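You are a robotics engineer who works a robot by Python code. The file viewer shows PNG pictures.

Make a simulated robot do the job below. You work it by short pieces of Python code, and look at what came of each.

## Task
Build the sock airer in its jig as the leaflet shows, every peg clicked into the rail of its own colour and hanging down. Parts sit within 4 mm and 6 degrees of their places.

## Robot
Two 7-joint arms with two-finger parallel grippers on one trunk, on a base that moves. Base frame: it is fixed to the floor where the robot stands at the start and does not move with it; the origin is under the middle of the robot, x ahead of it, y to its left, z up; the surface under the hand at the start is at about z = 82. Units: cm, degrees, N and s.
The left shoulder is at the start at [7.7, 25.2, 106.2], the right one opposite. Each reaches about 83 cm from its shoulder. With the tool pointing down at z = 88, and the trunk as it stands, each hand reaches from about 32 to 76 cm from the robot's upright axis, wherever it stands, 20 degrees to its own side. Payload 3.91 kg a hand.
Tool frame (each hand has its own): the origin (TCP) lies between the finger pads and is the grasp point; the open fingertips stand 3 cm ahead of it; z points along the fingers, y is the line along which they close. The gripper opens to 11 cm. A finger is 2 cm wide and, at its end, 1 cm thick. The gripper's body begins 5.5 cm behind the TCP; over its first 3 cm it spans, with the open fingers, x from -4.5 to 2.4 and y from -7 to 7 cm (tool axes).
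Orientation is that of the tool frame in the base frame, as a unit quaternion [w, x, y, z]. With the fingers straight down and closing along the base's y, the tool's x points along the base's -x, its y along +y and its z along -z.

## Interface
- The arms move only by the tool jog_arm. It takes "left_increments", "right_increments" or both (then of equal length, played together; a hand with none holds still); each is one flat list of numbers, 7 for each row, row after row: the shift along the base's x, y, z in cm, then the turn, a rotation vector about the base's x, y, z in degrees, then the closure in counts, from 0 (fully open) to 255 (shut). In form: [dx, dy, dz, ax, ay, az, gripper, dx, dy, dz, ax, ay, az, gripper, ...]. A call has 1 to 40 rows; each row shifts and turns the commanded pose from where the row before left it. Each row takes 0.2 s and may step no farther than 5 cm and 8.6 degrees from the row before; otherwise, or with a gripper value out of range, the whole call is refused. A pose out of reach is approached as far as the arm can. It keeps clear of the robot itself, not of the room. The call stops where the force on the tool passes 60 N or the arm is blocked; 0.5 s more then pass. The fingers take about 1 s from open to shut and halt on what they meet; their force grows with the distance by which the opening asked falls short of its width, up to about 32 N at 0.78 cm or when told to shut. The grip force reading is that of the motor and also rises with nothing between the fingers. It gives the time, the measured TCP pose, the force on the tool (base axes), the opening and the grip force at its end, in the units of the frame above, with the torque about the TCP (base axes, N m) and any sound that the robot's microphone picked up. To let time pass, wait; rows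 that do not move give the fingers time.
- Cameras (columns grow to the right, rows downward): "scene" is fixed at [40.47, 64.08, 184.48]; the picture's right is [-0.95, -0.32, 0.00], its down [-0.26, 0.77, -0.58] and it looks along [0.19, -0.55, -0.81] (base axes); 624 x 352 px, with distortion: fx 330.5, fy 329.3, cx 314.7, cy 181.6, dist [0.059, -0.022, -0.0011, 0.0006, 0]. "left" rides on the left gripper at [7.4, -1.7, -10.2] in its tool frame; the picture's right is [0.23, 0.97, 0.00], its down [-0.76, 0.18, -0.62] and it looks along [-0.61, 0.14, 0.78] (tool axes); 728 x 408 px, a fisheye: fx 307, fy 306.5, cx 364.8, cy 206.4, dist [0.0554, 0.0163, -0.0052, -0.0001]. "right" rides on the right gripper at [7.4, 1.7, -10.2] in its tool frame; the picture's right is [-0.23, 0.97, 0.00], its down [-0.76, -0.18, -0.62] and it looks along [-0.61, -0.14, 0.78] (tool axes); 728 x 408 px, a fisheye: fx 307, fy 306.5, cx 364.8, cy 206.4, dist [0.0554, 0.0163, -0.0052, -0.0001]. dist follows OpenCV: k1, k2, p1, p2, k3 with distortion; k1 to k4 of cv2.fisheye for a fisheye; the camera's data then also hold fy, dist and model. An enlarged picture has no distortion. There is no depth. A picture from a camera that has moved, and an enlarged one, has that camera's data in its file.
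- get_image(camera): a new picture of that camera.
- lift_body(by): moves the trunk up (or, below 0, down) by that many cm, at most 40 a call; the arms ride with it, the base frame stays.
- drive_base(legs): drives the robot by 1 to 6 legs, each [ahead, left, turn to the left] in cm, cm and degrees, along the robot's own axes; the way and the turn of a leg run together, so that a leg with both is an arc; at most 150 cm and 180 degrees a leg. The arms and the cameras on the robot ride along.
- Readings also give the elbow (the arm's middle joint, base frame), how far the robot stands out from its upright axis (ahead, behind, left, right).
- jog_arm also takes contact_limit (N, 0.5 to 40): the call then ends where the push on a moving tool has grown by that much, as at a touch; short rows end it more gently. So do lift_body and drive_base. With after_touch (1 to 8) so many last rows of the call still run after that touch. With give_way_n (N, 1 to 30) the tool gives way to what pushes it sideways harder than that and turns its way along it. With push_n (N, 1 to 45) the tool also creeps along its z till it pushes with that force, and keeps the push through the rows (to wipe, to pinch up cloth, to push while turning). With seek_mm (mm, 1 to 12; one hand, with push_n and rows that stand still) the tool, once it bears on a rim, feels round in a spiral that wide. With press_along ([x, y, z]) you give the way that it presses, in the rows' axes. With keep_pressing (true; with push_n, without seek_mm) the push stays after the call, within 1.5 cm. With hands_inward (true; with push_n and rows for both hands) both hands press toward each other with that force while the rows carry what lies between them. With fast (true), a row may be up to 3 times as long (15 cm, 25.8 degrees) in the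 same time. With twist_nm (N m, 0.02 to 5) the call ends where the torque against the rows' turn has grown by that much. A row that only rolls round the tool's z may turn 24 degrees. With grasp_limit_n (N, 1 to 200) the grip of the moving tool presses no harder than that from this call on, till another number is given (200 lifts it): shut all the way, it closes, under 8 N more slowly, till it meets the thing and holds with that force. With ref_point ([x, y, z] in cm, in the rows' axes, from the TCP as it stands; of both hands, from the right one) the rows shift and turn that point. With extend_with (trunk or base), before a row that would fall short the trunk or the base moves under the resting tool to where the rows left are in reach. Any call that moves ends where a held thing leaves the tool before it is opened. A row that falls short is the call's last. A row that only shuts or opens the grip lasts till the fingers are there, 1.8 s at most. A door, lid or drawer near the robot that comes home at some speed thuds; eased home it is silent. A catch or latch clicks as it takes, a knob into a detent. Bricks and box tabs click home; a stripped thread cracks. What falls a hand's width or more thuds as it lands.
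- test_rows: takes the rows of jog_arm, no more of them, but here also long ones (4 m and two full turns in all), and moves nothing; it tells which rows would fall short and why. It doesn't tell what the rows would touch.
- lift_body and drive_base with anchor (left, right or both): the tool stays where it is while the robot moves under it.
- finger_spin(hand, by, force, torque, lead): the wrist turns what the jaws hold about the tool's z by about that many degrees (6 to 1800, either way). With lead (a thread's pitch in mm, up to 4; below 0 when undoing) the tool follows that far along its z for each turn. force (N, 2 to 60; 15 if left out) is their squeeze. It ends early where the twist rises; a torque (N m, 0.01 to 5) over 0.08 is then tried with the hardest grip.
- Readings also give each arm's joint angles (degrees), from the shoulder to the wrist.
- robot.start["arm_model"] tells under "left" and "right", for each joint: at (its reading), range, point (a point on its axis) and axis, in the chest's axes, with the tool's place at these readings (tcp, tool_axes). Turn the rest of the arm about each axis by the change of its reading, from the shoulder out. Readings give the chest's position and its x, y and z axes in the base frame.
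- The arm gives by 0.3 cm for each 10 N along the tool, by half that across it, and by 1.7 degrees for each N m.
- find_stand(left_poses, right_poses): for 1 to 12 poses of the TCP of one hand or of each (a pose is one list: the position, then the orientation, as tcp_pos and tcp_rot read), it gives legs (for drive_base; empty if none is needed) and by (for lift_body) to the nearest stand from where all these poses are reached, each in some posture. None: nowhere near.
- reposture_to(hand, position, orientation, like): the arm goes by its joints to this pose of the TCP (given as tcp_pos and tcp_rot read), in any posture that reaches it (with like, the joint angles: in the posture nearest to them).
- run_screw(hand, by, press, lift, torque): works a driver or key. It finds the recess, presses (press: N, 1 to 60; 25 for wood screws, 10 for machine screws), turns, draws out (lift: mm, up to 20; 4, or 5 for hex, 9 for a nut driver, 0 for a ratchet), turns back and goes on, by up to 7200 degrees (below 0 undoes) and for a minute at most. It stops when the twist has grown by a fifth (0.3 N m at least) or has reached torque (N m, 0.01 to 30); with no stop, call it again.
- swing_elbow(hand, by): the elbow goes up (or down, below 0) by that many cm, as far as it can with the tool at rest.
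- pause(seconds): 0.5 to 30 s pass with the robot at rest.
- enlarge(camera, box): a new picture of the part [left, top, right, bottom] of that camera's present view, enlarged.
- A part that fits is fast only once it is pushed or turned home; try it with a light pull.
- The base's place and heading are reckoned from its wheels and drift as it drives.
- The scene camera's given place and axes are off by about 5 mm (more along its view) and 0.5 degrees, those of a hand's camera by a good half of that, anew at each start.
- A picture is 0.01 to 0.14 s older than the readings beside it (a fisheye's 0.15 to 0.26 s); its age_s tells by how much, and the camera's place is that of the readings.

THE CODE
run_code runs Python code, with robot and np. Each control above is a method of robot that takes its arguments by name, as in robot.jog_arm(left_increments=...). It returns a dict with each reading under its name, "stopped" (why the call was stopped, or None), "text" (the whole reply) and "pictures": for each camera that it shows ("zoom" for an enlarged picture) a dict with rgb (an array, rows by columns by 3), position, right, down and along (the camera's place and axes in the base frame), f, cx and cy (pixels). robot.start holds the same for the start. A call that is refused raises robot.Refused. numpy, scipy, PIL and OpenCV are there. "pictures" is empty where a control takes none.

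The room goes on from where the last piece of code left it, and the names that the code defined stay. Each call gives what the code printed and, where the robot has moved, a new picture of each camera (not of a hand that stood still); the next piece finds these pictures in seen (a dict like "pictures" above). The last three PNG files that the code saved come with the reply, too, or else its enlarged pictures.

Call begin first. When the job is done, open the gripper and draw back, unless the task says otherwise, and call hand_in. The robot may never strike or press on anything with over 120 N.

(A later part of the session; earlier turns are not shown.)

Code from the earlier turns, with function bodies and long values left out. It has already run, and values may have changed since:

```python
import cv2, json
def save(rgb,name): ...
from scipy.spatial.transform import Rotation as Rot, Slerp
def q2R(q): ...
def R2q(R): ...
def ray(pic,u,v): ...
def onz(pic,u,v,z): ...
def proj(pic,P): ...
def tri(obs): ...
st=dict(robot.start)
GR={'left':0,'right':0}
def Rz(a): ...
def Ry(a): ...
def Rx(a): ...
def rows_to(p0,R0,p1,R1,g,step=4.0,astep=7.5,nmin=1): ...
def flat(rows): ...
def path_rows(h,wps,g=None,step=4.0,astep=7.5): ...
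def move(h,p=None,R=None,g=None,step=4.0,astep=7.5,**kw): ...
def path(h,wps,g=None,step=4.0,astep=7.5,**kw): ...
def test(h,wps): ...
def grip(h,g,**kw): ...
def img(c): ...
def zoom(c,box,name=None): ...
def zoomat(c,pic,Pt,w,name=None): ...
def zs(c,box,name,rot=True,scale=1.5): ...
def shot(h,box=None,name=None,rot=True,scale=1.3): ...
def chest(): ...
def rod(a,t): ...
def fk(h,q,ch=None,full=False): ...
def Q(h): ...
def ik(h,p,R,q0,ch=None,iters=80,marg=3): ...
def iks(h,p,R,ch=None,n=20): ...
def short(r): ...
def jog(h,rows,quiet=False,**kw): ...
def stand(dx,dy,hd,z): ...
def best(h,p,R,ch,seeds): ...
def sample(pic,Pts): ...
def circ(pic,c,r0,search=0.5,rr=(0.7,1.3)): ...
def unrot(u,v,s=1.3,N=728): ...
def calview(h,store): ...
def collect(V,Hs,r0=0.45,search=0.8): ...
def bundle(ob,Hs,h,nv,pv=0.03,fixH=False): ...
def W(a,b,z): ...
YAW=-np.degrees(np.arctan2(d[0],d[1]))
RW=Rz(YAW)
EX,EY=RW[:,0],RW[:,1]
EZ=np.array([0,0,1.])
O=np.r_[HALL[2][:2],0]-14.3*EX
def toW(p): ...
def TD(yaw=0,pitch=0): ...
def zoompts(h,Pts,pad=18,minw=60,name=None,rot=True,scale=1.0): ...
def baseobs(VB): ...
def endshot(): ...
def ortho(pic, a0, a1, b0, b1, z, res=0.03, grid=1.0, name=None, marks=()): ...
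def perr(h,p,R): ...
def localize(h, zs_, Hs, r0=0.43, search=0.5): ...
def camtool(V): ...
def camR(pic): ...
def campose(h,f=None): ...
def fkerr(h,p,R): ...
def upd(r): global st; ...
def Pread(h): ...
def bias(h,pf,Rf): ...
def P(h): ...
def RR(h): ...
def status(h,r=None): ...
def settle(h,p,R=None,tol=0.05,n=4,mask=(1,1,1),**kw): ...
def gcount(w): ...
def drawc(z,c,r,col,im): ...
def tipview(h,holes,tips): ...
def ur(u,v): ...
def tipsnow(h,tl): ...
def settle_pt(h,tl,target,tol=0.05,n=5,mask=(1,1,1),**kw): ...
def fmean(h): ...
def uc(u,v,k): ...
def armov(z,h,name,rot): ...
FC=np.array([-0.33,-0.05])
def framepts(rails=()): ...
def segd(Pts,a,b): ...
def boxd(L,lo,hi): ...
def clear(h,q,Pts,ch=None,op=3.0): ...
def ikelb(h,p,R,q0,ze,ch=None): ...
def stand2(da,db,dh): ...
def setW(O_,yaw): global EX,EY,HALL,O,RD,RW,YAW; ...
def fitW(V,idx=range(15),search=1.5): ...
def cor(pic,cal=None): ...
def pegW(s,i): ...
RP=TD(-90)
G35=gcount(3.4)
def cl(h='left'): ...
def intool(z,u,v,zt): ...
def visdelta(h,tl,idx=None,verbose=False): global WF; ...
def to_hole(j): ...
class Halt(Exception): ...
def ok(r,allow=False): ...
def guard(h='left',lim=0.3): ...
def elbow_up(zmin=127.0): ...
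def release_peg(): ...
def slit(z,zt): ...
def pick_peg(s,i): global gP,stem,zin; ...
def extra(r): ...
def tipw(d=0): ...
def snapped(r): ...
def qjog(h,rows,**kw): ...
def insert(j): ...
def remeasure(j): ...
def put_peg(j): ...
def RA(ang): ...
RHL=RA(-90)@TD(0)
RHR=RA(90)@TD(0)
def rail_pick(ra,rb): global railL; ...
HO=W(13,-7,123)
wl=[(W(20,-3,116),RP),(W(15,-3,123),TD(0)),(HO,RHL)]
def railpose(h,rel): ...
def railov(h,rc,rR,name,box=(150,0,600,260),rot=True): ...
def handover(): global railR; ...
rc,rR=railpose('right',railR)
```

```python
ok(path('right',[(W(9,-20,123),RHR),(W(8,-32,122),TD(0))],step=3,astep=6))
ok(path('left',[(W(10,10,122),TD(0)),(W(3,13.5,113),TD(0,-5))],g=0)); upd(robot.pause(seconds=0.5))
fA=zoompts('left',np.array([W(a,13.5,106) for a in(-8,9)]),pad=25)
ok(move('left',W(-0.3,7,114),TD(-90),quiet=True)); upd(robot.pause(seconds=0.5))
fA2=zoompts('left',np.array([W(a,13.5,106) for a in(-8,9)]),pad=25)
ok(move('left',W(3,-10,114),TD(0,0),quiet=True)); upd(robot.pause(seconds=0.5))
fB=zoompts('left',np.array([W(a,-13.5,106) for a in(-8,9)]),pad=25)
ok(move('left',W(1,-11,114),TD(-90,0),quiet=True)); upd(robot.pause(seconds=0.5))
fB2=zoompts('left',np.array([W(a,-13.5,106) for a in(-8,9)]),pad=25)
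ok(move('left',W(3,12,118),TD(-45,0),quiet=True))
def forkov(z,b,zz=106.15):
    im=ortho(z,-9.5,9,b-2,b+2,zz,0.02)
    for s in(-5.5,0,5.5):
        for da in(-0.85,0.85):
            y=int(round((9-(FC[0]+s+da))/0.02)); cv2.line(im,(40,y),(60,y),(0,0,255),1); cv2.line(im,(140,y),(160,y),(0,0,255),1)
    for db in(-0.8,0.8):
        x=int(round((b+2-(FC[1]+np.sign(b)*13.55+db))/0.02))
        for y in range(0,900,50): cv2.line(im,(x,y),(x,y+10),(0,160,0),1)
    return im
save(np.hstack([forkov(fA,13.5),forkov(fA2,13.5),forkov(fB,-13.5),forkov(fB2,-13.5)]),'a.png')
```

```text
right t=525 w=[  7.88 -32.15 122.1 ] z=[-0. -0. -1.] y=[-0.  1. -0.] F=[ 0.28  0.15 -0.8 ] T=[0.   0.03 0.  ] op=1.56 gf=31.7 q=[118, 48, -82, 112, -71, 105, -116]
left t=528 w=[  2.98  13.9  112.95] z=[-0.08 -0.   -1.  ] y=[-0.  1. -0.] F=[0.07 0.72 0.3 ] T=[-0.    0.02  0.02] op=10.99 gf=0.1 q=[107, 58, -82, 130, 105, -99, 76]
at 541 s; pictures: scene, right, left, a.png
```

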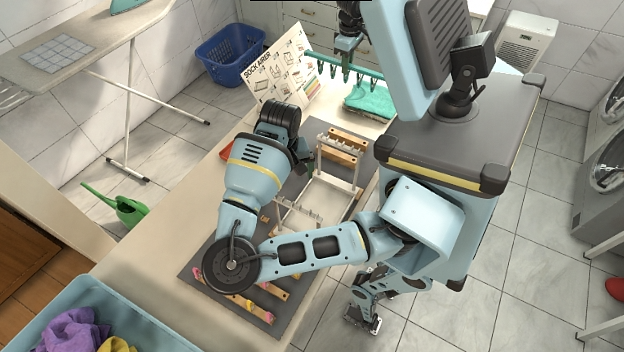

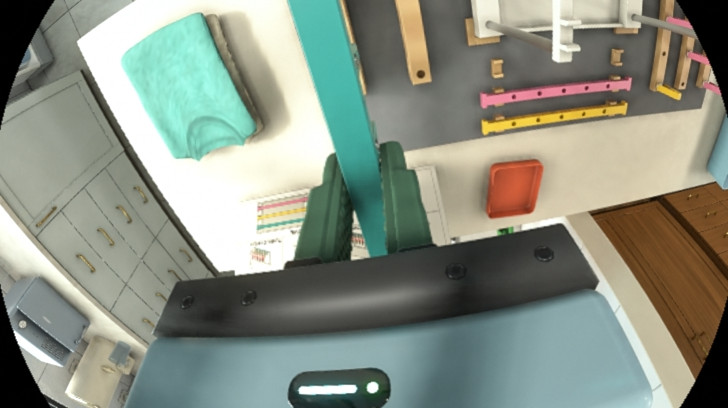

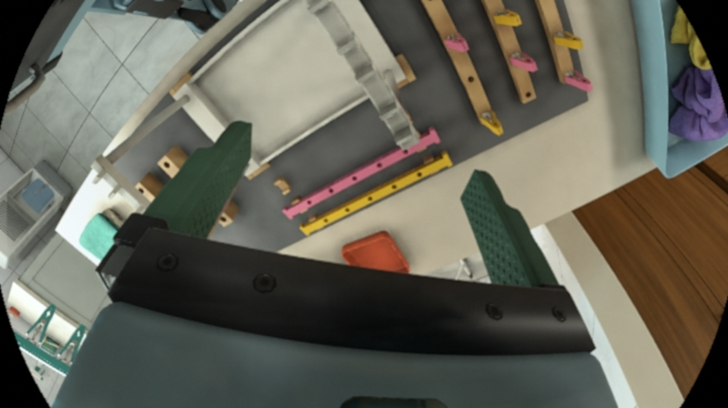

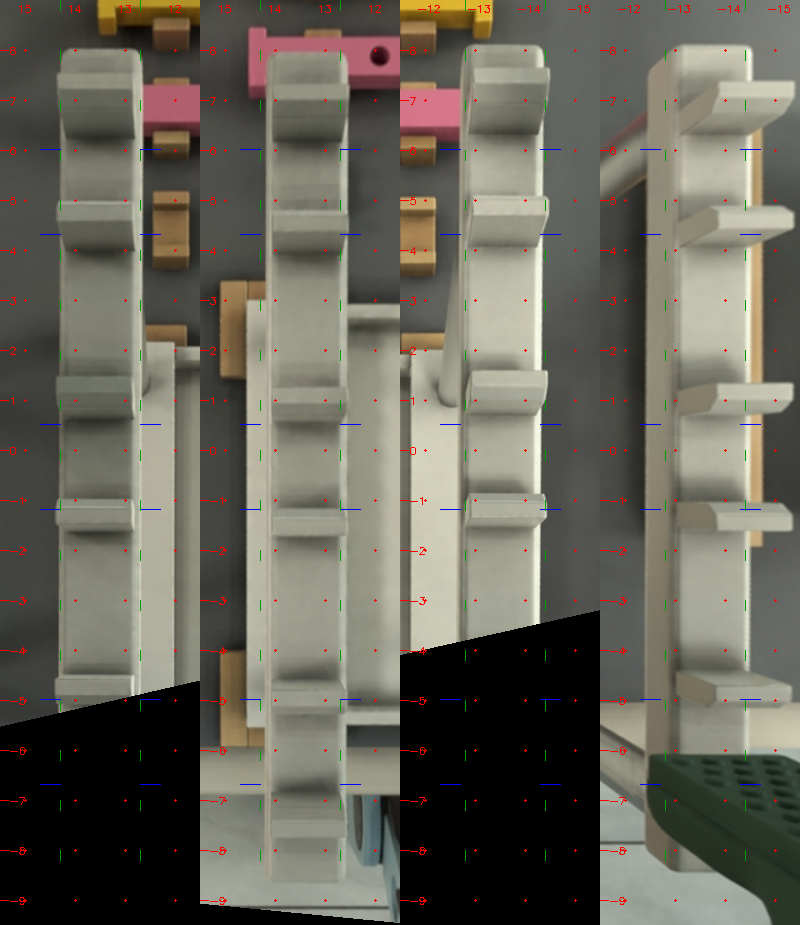

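```python
def slot(k):  # k=1 far, 0 middle, -1 near
    A=W(-0.33+5.65*k,13.43,106.75); B=W(-0.19+5.65*k,-13.6,106.75)
    y=(A-B)/np.linalg.norm(A-B); return (A+B)/2,y
def rail_target(k,dz,sgn=1):
    c,y=slot(k); y=y*sgn
    rR=np.stack([np.cross(y,-EZ),y,-EZ],1)   # rail axes: z toward the pegs = down
    Rt=rR@railR[1].T; return c+[0,0,dz]-Rt@railR[0],Rt
tp,Rt=rail_target(1,2.0); print(toW(tp),RW.T@Rt)
ok(path('left',[(W(2,24,118),TD(-60,0))],quiet=True))
test('right',[(W(8,-20,120),TD(-45)),(tp+[0,0,9],Rt),(tp,Rt),(tp-[0,0,2.5],Rt)])
ok(path('right',[(W(8,-20,120),TD(-45)),(tp+[0,0,9],Rt)],step=3,astep=6))
ok(move('right',tp+[0,0,1],Rt,step=1.5,contact_limit=4,quiet=True)); settle('right',tp,Rt,tol=0.06); status('right')
rc,rR=railpose('right',railR); print(toW(rc+rR[:,1]*13.5),toW(rc-rR[:,1]*13.5))
test('left',[(W(0,20,114),TD(-45,10))])
```

```text
[  5.39  -0.04 109.91] [[-0.    1.    0.  ]
 [ 1.    0.   -0.01]
 [-0.01  0.   -1.  ]]
every row is in reach
right t=546 w=[  5.03   0.05 118.9 ] z=[ 0.   -0.01 -1.  ] y=[1. 0. 0.] F=[ 0.56 -0.31  0.4 ] T=[-0.01  0.04  0.  ] op=1.56 gf=31.7 q=[125, -3, -92, 88, -66, 88, -3]
right t=551 w=[  5.42  -0.08 109.9 ] z=[ 0.   -0.01 -1.  ] y=[1. 0. 0.] F=[-0.79 -0.14 -0.4 ] T=[-0.02  0.01 -0.02] op=1.56 gf=31.6 q=[118, -3, -99, 92, -74, 80, 0]
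[  5.33  13.37 108.69] [  5.51 -13.63 108.8 ]
every row is in reach
at 551 s; pictures: scene, right, left
```

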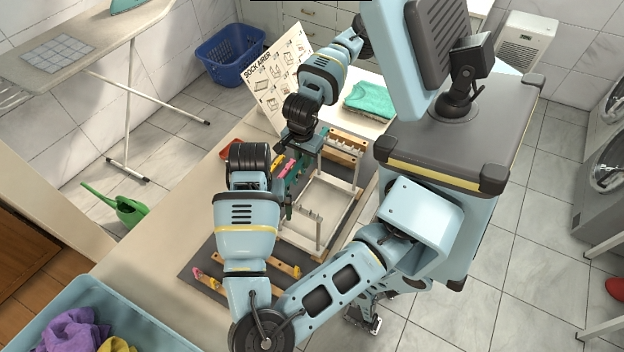

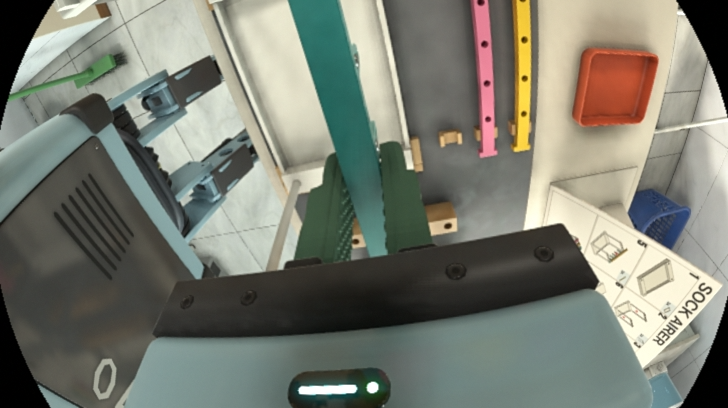

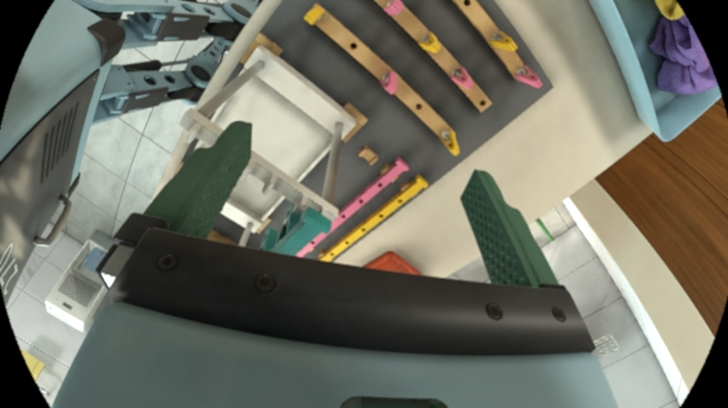

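```python
def endview(sgn,k,h='left',pad=22,ov=True):
    upd(robot.pause(seconds=0.5)); c,y=slot(k); e=c+sgn*13.8*y
    z=zoompts(h,np.array([e+[0,0,-1],e+[0,0,2.5]]),pad=pad); im=z['rgb'].copy()
    if ov:
        rc,rR=railpose('right',railR); s=np.sign(rR[:,1]@y)*sgn
        for sb,sa in((15.25,1.2),(15.25,-1.2),(14.5,1.2),(14.5,-1.2),(14.5,0.8),(14.5,-0.8)):
            for sz in(-0.6,0.6):
                u,v=proj(cor(z),rc+rR@np.array([sa,s*sb,sz]))[0]; cv2.circle(im,(int(u),int(v)),3,(255,0,0),-1)
        for db in(-0.75,0.75):
            for da in(-0.87,0.87):
                u,v=proj(cor(z),c+(sgn*13.52+db)*y+da*EX+[0,0,-0.6])[0]; cv2.circle(im,(int(u),int(v)),3,(0,0,255),-1)
    return im[::-1,::-1],z
ok(move('left',W(7,20,115),TD(-90),quiet=True)); i1,zA1=endview(1,1)
ok(path('left',[(W(0,22,116),TD(-30,5)),(W(-1,16.5,114),TD(0,10))],quiet=True)); i2,zA2=endview(1,1); i3,zB1=endview(-1,1,pad=18)
save(np.hstack([i1,i2]),'a.png'); save(i3,'b.png')
```

```text
>> left hand out of reach, approached as far as the arm can: row 12 (row 12: joint 4 at its end (1 is at the shoulder); short by 0.5 cm and 3.0 degrees)
Traceback (most recent call last):
  File "code70", line 15, in <module>
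    ok(path('left',[(W(0,22,116),TD(-30,5)),(W(-1,16.5,114),TD(0,10))],quiet=True)); i2,zA2=endview(1,1); i3,zB1=endview(-1,1,pad=18)
    ~~^^^^^^^^^^^^^^^^^^^^^^^^^^^^^^^^^^^^^^^^^^^^^^^^^^^^^^^^^^^^^^^^^^^^^^^^^^^^^
  File "code58", line 4, in ok
    if short(r) or (r['stopped'] and not allow): raise Halt('stopped/short')
                                                 ^^^^^^^^^^^^^^^^^^^^^^^^^^^
Halt: stopped/short
at 555 s; pictures: scene, left, 988_zoom.png
```

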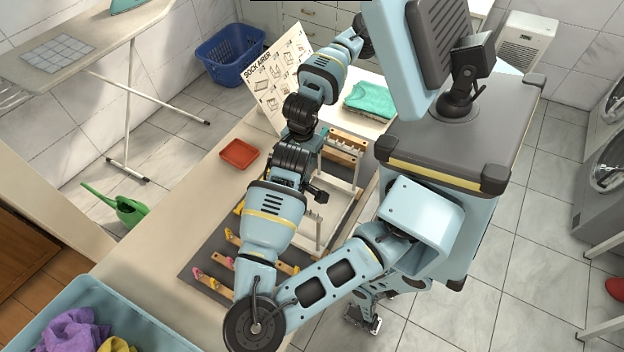

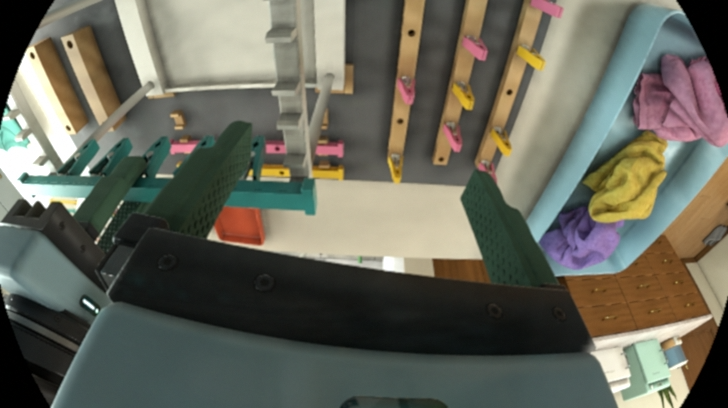

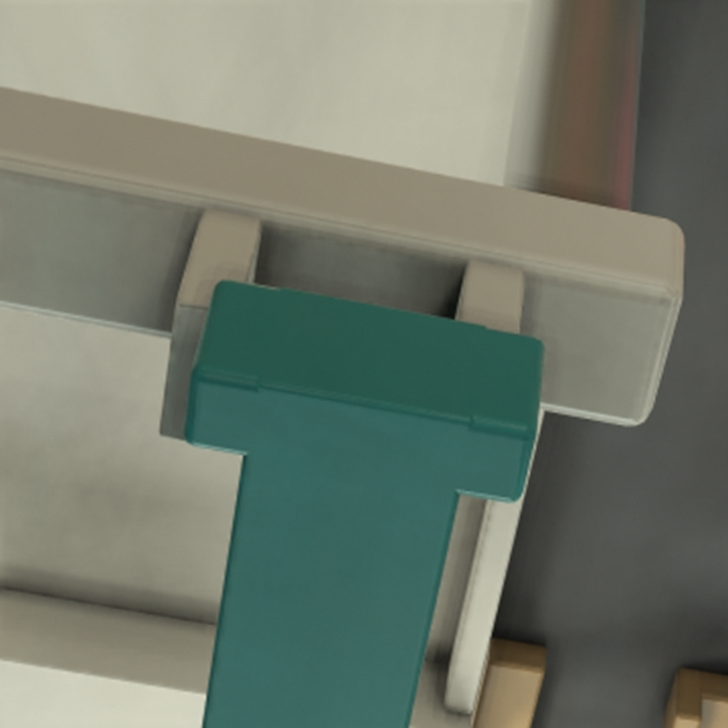

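```python
i2,zA2=endview(1,1); i3,zB1=endview(-1,1,pad=12)
save(np.hstack([i1,i2]),'a.png'); save(i3,'b.png')
```

```text
at 556 s; pictures: scene, a.png, b.png
```

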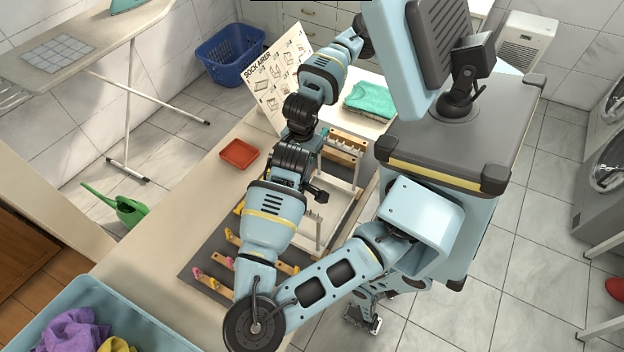

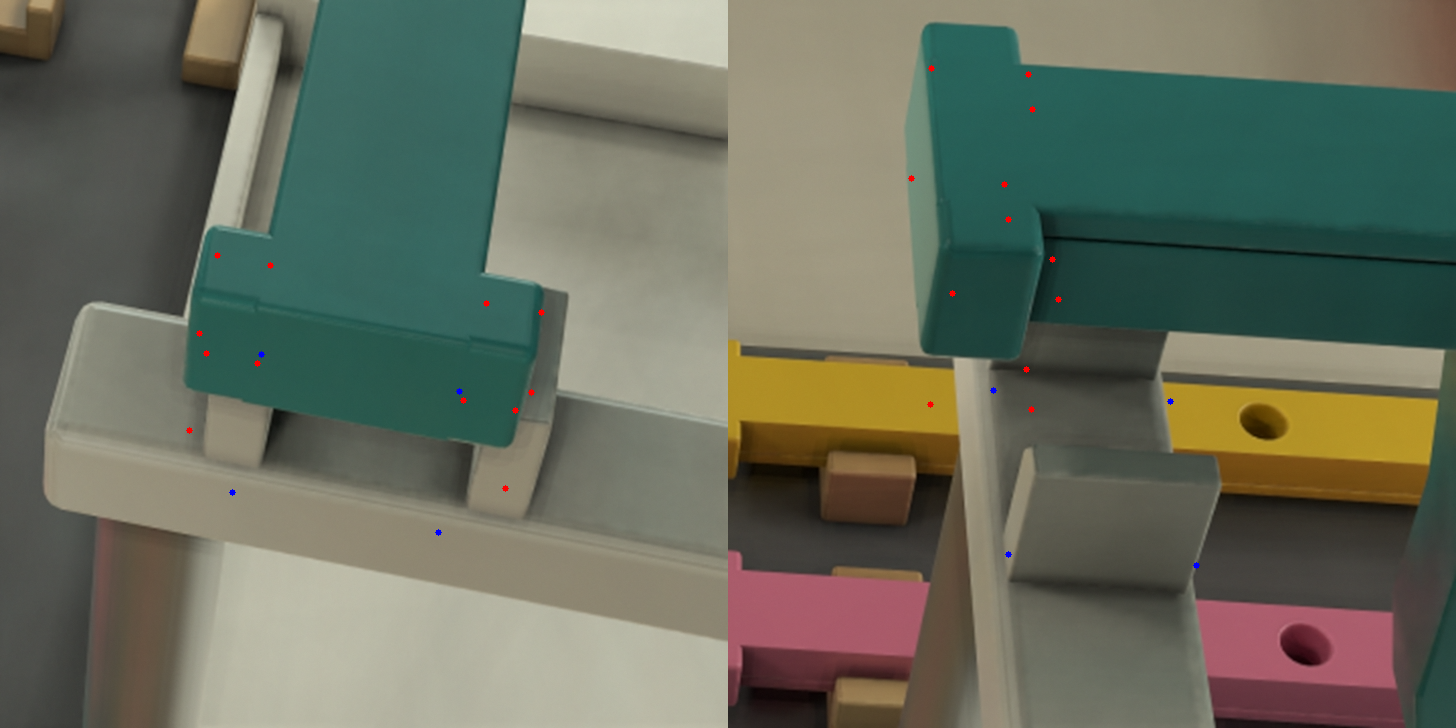

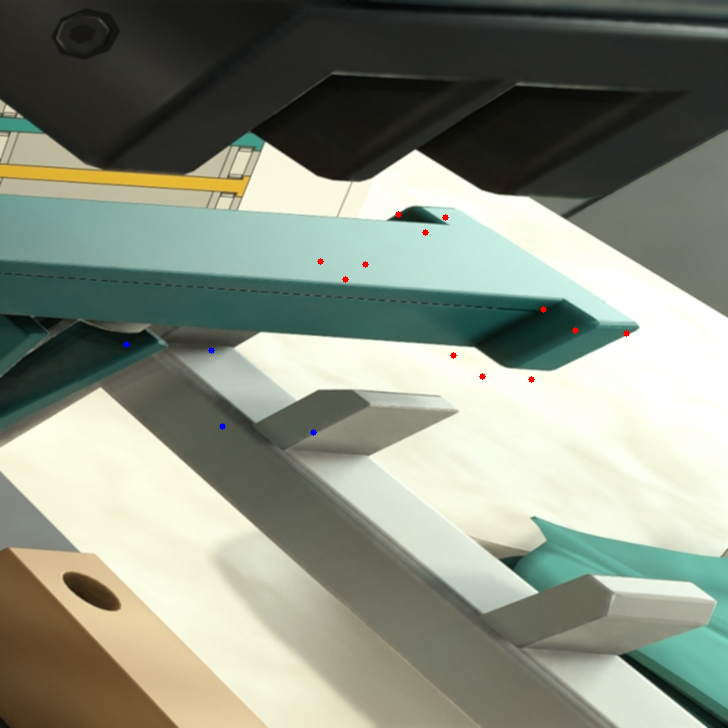

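```python
def T2(p1,p2): 
    Pp,e=tri([(cor(zA1),*ur(*p1)),(cor(zA2),*ur(p2[0]-728,p2[1]))]); return toW(Pp),e
for n,p1,p2 in [('rail top outer near',(535,356),(948,250)),('rail top outer far',(200,292),(924,23)),('rail top inner near',(544,284),(1037,254)),('near rib base outer',(524,518),(1010,580)),('far rib base slot side',(260,467),(988,368))]: print(n,*T2(p1,p2))
```

```text
rail top outer near [  4.14  15.17 109.9 ] [0.02, 0.02]
rail top outer far [  6.52  15.21 109.95] [0.03, 0.03]
rail top inner near [  4.15  14.54 109.92] [0.03, 0.03]
near rib base outer [  3.79  14.28 106.67] [0.03, 0.03]
far rib base slot side [  5.97  14.29 106.69] [0.03, 0.03]
at 556 s; pictures: none, as the robot has not moved
```

```python
def slot(k):
    A=W(-0.40+5.5*k,13.55,107.3); B=W(-0.32+5.5*k,-13.5,107.3)
    y=(A-B)/np.linalg.norm(A-B); return (A+B)/2,y
rc,rR=railpose('right',railR)
rc2=rc+[0,0,0.4]+0.03*EY; rR2=RA(0.8)@rR
railR=(RR('right').T@(rc2-P('right')),RR('right').T@rR2); print(railR[0])
tp,Rt=rail_target(1,1.7); move('right',tp,Rt,quiet=True); settle('right',tp,Rt,tol=0.06)
def railends():
    rc,rR=railpose('right',railR); s=np.sign(rR[:,1]@EY); return toW(rc+s*rR[:,1]*13.52),toW(rc-s*rR[:,1]*13.52)
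print(railends())
r=jog('right',[[0,0,-0.15,0,0,0,255]]*14,contact_limit=6); print(railends(),fmean('right'))
i2,zA2=endview(1,1); i3,zB1=endview(-1,1,pad=12)
save(np.hstack([i2,i3]),'a.png')
```

```text
[-0.01  0.    0.76]
(array([  5.11,  13.7 , 109.04]), array([  5.09, -13.34, 109.05]))
right t=562 w=[  5.21   0.21 108.  ] z=[ 0.   -0.01 -1.  ] y=[ 1. -0.  0.] F=[ 0.73 -0.68 -0.1 ] T=[0.24 0.02 0.12] op=1.56 gf=32.1 q=[116, -4, -101, 92, -75, 79, 0]
   STOP: stopped in row 14 (right hand): the force on the tool changed by as much as
(array([  5.17,  13.71, 107.35]), array([  5.25, -13.33, 107.13])) [ 0.18 -0.22  0.88]
at 563 s; pictures: scene, right, a.png
```

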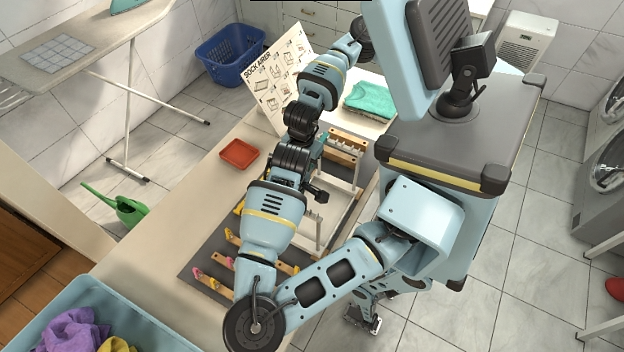

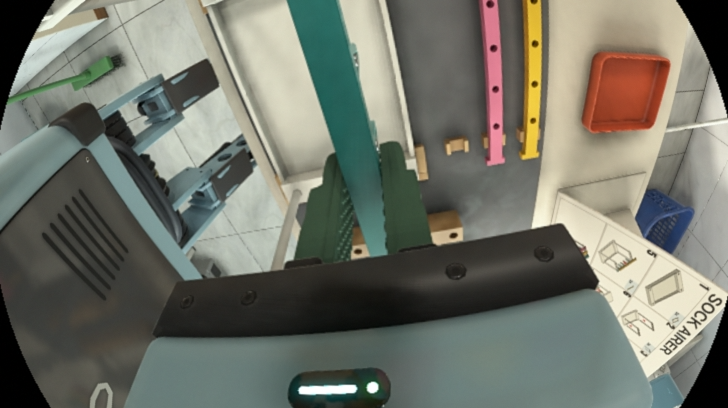

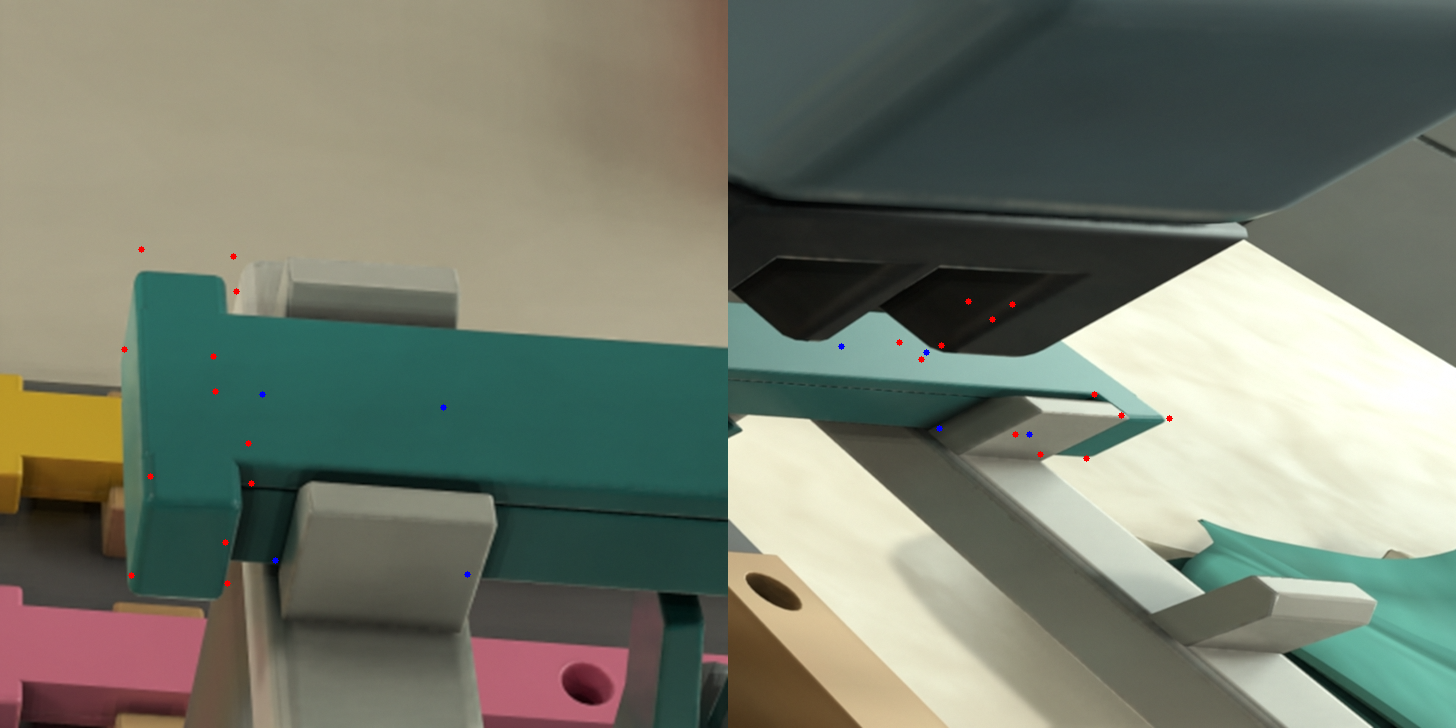

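```python
jog('right',[list(-0.18*EY)+[0,0,0,255]],quiet=True); print(railends(),fmean('right'))
r=jog('right',[[0,0,-0.1,0,0,0,255]]*14,contact_limit=22); print(railends(),fmean('right'))
i2,zA2=endview(1,1,ov=False); i3,zB1=endview(-1,1,pad=12,ov=False)
save(np.hstack([i2,i3]),'a.png')
```

```text
(array([  5.09,  13.58, 107.27]), array([  5.17, -13.45, 107.13])) [1.17 0.97 0.31]
right t=568 w=[  5.17  -0.02 107.95] z=[ 0.   -0.01 -1.  ] y=[ 1. -0.  0.] F=[ 1.33  0.54 -0.3 ] T=[-0.    0.01 -0.03] op=1.56 gf=31.7 q=[116, -4, -101, 92, -76, 79, 1]
   STOP: stopped in row 13 (right hand): the force on the tool changed by as much as
(array([  5.13,  13.48, 107.28]), array([  5.22, -13.56, 107.1 ])) [1.26 0.26 0.18]
at 569 s; pictures: scene, a.png
```

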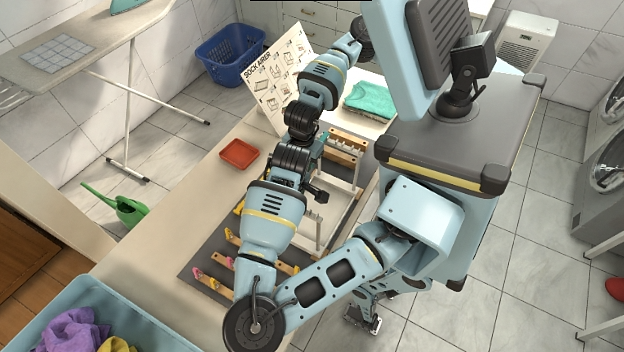

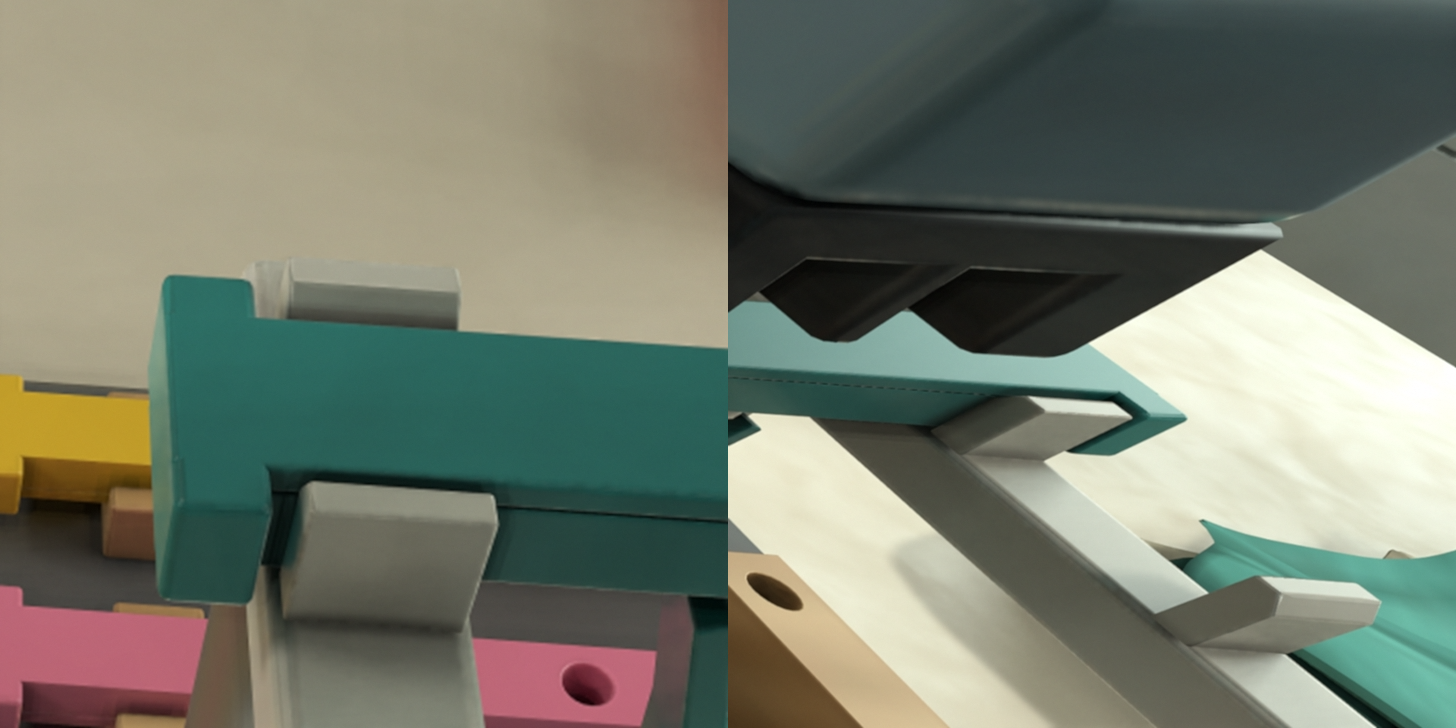

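```python
r=jog('right',[[0,0,0.1,0,0,0,255]]*4,contact_limit=4); print(railends(),fmean('right'))
r=jog('right',[[0,0,-0.1,0,0,0,255]]*12,contact_limit=8); print(railends(),fmean('right'))
ok(path('left',[(W(3,24,115),TD(-40,5)),(W(6.8,24,104),TD(-90,35))],quiet=True)); i1,zA1=endview(1,1,ov=False)
save(i1,'a.png')
```

```text
right t=570 w=[  5.2   -0.07 108.23] z=[ 0.   -0.03 -1.  ] y=[1. 0. 0.] F=[ 2.2  -0.93 -0.9 ] T=[ 0.01 -0.07 -0.01] op=1.56 gf=32.1 q=[116, -4, -101, 92, -75, 79, 0]
(array([  5.14,  13.42, 107.4 ]), array([  5.27, -13.62, 107.54])) [ 2.66 -0.5  -1.25]
right t=573 w=[  5.16  -0.   107.94] z=[ 0.   -0.02 -1.  ] y=[1. 0. 0.] F=[1.21 0.62 0.1 ] T=[-0.   -0.04  0.01] op=1.56 gf=32.5 q=[115, -4, -101, 92, -76, 79, 0]
   STOP: stopped in row 7 (right hand): the force on the tool changed by as much as 
(array([  5.09,  13.49, 107.24]), array([  5.23, -13.55, 107.13])) [1.47 0.75 0.5 ]
at 577 s; pictures: scene, left, a.png
```

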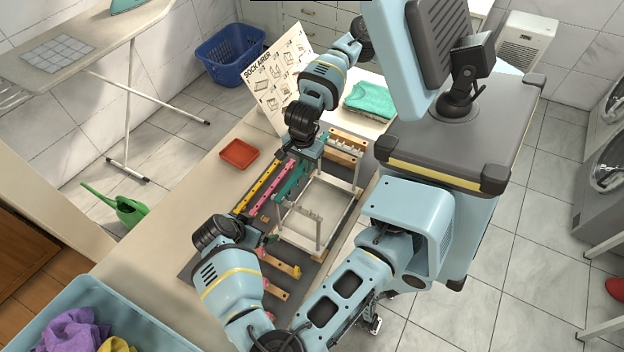

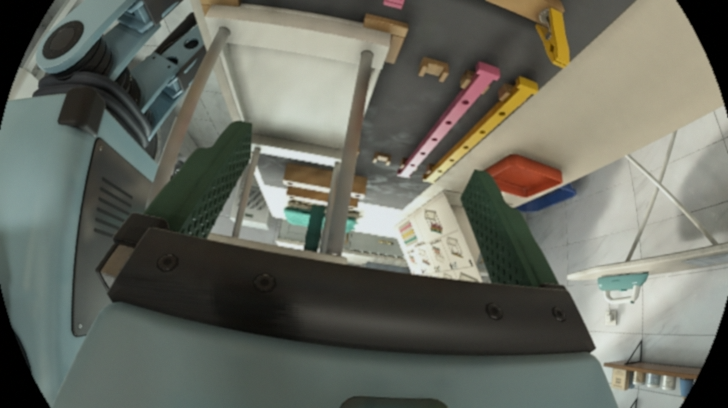

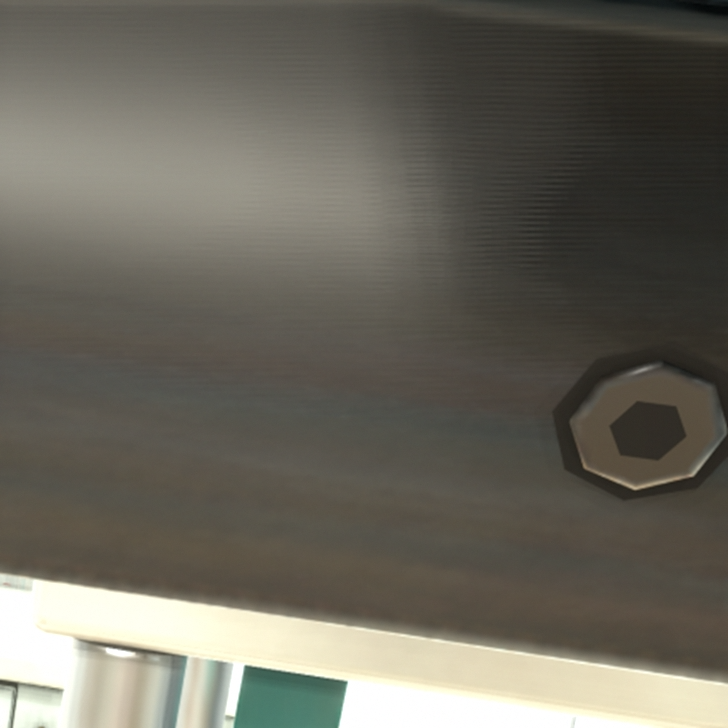

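```python
def rail_release():
    grip('right',gcount(3.4)); ok(jog('right',[[0,0,1.5,0,0,0,GR['right']]]*3+[[0,0,3,0,0,0,GR['right']]]*2,quiet=True))
    ok(path('right',[(W(6,-18,122),TD(-45)),(W(4,-34,123),TD(0,10))],quiet=True))
rail_release()
ok(move('left',W(6.8,22,110),TD(-90,30),quiet=True)); i1,zA1=endview(1,1,ov=False); i3,zB1=endview(-1,1,ov=False,pad=15)
save(np.hstack([i1,i3]),'a.png')
FP=framepts([5.5]); FP[:,2]+=0.5*(FP[:,2]>104)
```

```text
right t=578 w=[  5.07   0.01 107.96] z=[-0.   -0.02 -1.  ] y=[ 1.  0. -0.] F=[-0.45  0.23  0.2 ] T=[ 0.01 -0.03  0.02] op=3.36 gf=0.0 q=[115, -4, -101, 92, -75, 79, 0]
at 584 s; pictures: scene, right, left, a.png
```

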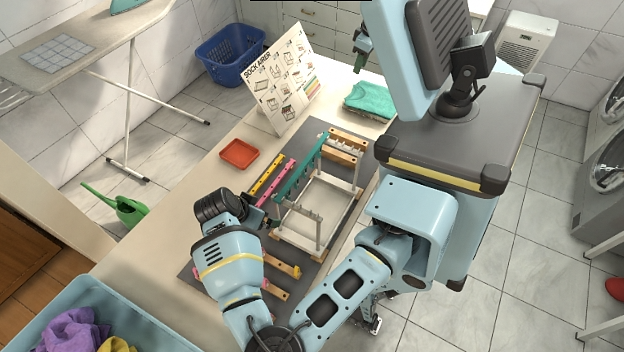

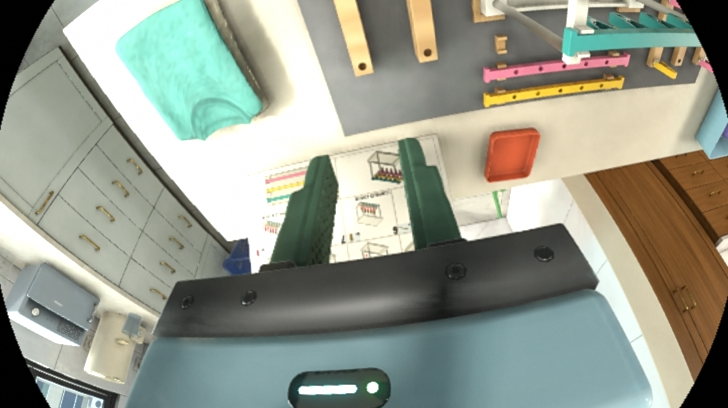

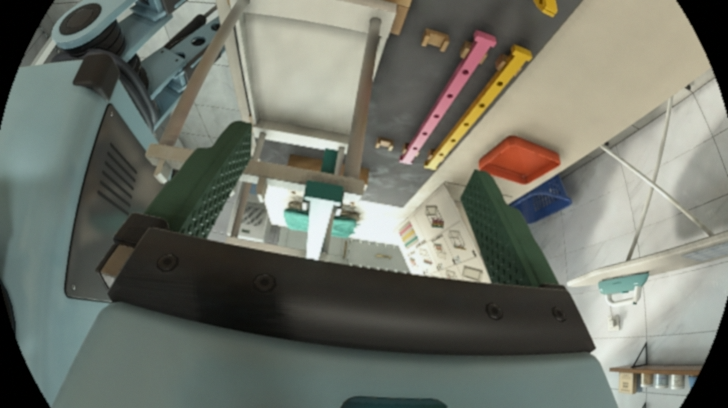

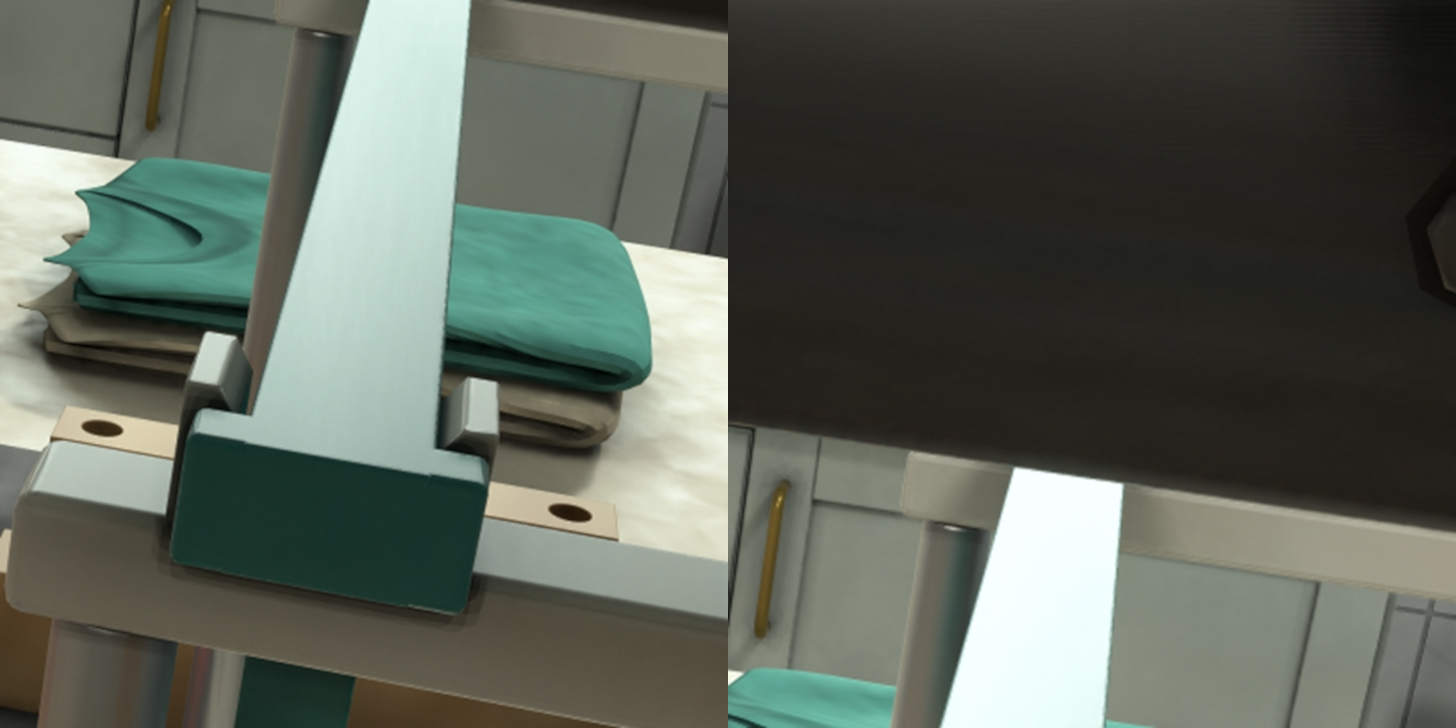

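```python
ok(path('left',[(W(12,30,112),TD(-90,10)),(W(18,26,101),RP)],g=G35,quiet=True)); elbow_up(128); print(cl())
test('left',[(W(24.3,18,100),RP),(W(24.3,-10.6,99.3),RP),(W(24.3,-9.6,91.5),RP)])
test('left',[(W(-5.83,23.4,100),RP),(W(-5.83,23.4,91.2),RP)])
test('left',[(W(-5.83,38.4,100),RP),(W(-5.83,38.4,91.2),RP)])
```

```text
(array([ -6.8 ,  42.25, 127.99]), (8.2, 'body', 14.2))
every row is in reach
left hand would fall short: row 1, 2 (row 1: joint 4 at its end (1 is at the shoulder); short by 2.3 cm and 0.0 degrees; another posture of the arm reaches the last pose; with extend_with the robot looks for a place from which the rows are in reach)
every row is in reach
at 587 s; pictures: scene, left
```

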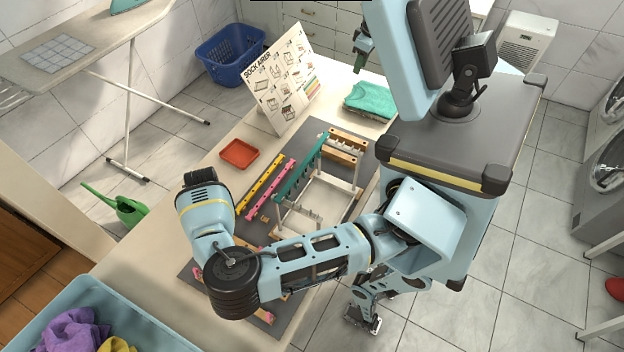

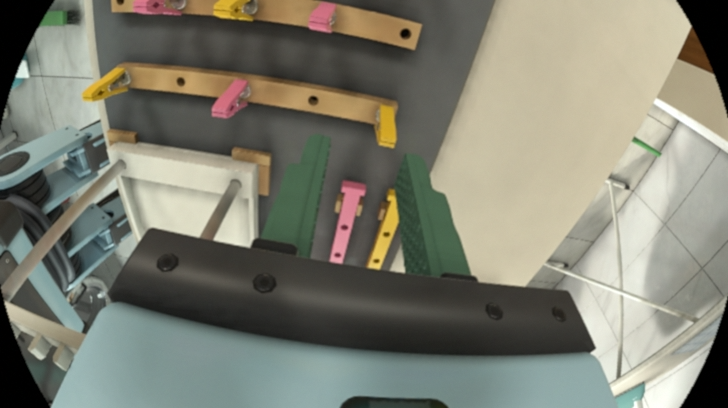

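```python
for (s,i),j in [((0,4),14),((1,2),13),((2,3),12),((2,1),11)]:
    pick_peg(s,i); put_peg(j); release_peg()
move('left',W(21,6,101),RP)
z=shot('left',[230,0,520,260],'a.png',scale=1)
```

```text
peg 0,4 y op=1.06 F=[-0.24 -0.34 -0.27] fk=[-0.06  0.03  7.28] slit=-0.00 stem=[-0.06  0.04  7.28]
  hole 14 moved [-0.01  0.    0.  ] ref 2
  clear (6.5, 'fore', 6.5)
  hole 14 att 0 n=4 k=3 e=[ 0.03 -0.01  0.1 ] -> tip-hole [ 0.02  0.03 -0.03]
   SNAP tip-hole [ 0.03  0.09 -0.8 ] F [-0.05  0.31 -0.33]
peg 1,2 y op=1.05 F=[0.3  0.12 0.16] fk=[ 0.04 -0.03  7.17] slit=-0.14 stem=[-0.07  0.04  7.17]
  hole 13 moved [-0.04  0.12  0.  ] ref 3
  clear (6.9, 'fore', 6.9)
  hole 13 att 0 n=5 k=4 e=[-0.05 -0.05 -0.07] -> tip-hole [ 0.06  0.03 -0.18]
   SNAP tip-hole [ 0.07  0.06 -0.74] F [-1.01 -0.37  1.56]
peg 2,3 y op=1.09 F=[ 0.02  0.45 -0.06] fk=[-0.07  0.01  7.31] slit=-0.16 stem=[-0.11  0.04  7.31]
  hole 12 moved [-0.02  0.05  0.  ] ref 4
  clear (6.9, 'fore', 6.9)
  hole 12 att 0 n=6 k=2 e=[ 0.01 -0.05 -0.  ] -> tip-hole [ 0.14 -0.   -0.17]
   SNAP tip-hole [ 0.12 -0.04 -0.75] F [-0.32 -0.35  2.46]
peg 2,1 y op=1.07 F=[-0.34 -0.07  0.24] fk=[0.07 0.03 7.15] slit=-0.09 stem=[-0.01  0.04  7.15]
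  hole 11 moved [ 0.05 -0.14  0.  ] ref 5
  clear (6.9, 'fore', 6.9)
  hole 11 att 0 n=5 k=3 e=[0.01 0.03 0.03] -> tip-hole [ 0.01 -0.04 -0.21]
   SNAP tip-hole [ 0.01  0.07 -0.73] F [ 0.31 -1.49  1.18]
left t=698 w=[ 21.24   5.77 100.97] z=[-0.  0. -1.] y=[ 1.  0. -0.] F=[-0.63  0.09  0.5 ] T=[-0.    0.01  0.  ] op=3.37 gf=0.1 q=[106, 31, -106, 88, 95, -77, -31]
at 699 s; pictures: scene, left, a.png
```

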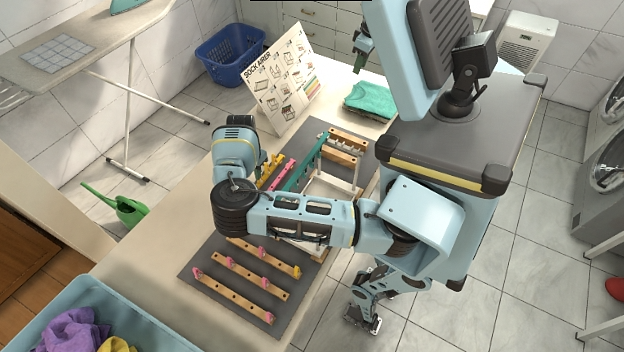

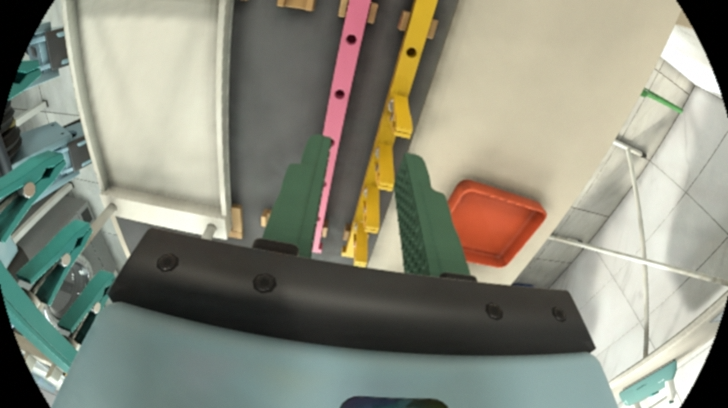

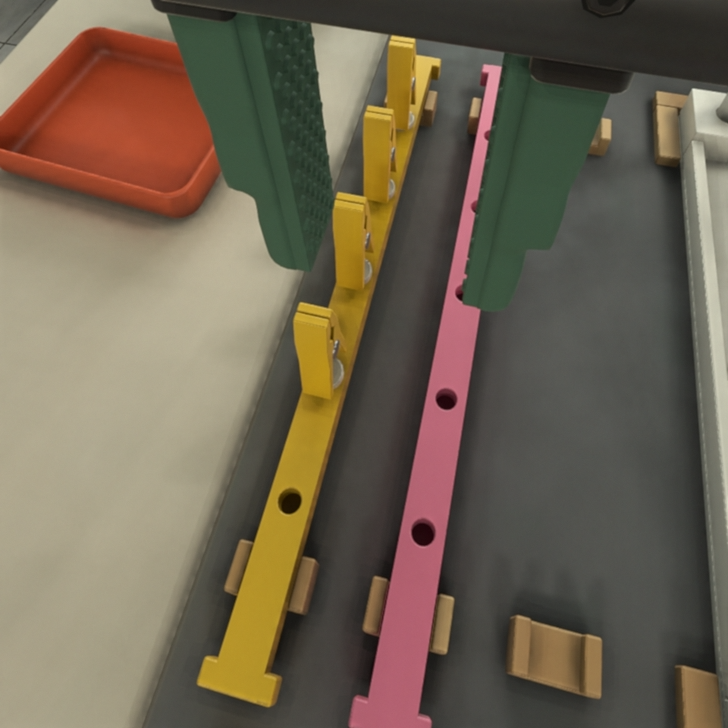

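```python
ok(path('left',[(W(24,18,106),RP),(W(24,22,110),RP)],quiet=True))
r=upd(robot.drive_base(legs=[[-4,-1.5,0]])); extra(r); print(st['robot x, y, heading'],toW(chest()[0]))
V=[]
for p,R in [(W(21,6,103),RP),(W(21.5,1,101),RP),(W(22,3,101),TD(-70)),(W(22,5,100),TD(-110))]:
    ok(move('left',p,R,quiet=True)); upd(robot.pause(seconds=0.5)); V.append([shot('left',[250,0,560,190])])
x=fitW(V,[5,6,7,8,9],1.0); setW(O+RW@np.r_[x[:2],0],YAW+x[2]); x=fitW(V,[5,6,7,8,9],0.4)
RP=TD(-90); RHL=RA(-90)@TD(0); RHR=RA(90)@TD(0); HO=W(11,-7,123)
def setFP(rails):
    global FP
    FP=framepts(rails); FP[:,2]+=0.5*(FP[:,2]>104)
setFP([5.5])
ok(path('left',[(W(20,24,100),RP)],quiet=True)); print(cl())
test('left',[(W(-5.83,23.4,100),RP),(W(-5.83,23.4,91.2),RP)])
test('left',[(W(19.3,-10.6,99.3),RP),(W(19.3,-9.6,91.5),RP),(W(24.3,-3.8,87.3),RP)])
save(np.zeros((8,8,3)),'a.png')
```

```text
[23.07, 4.22, -12.8] [-34.52  -9.8  125.19]
n 18 shift [-0.01 -0.01 -0.04 -0.06] rms 0.04166583151775826
n 18 shift [-0.   -0.    0.   -0.06] rms 0.04177650636978574
(array([ -6.89,  37.82, 125.44]), (8.1, 'body', 13.2))
every row is in reach
every row is in reach
at 710 s; pictures: scene, right, left, a.png
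```

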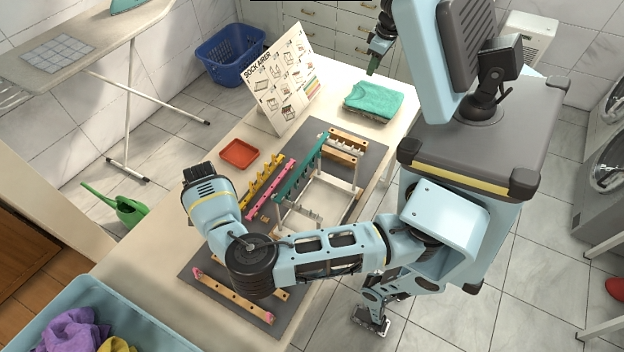

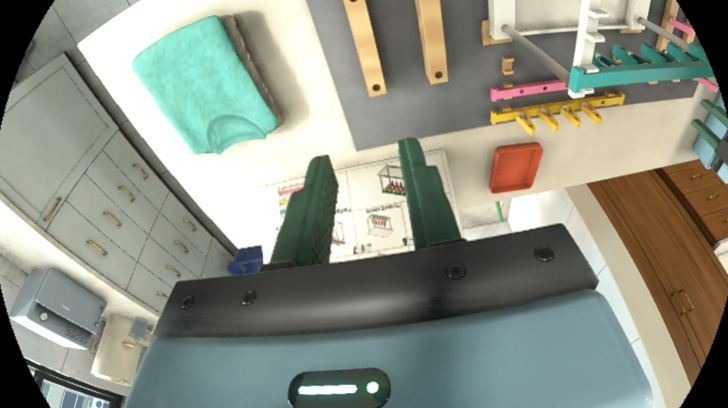

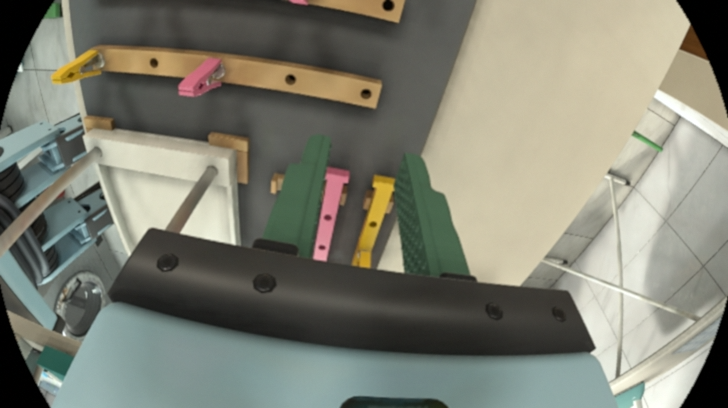

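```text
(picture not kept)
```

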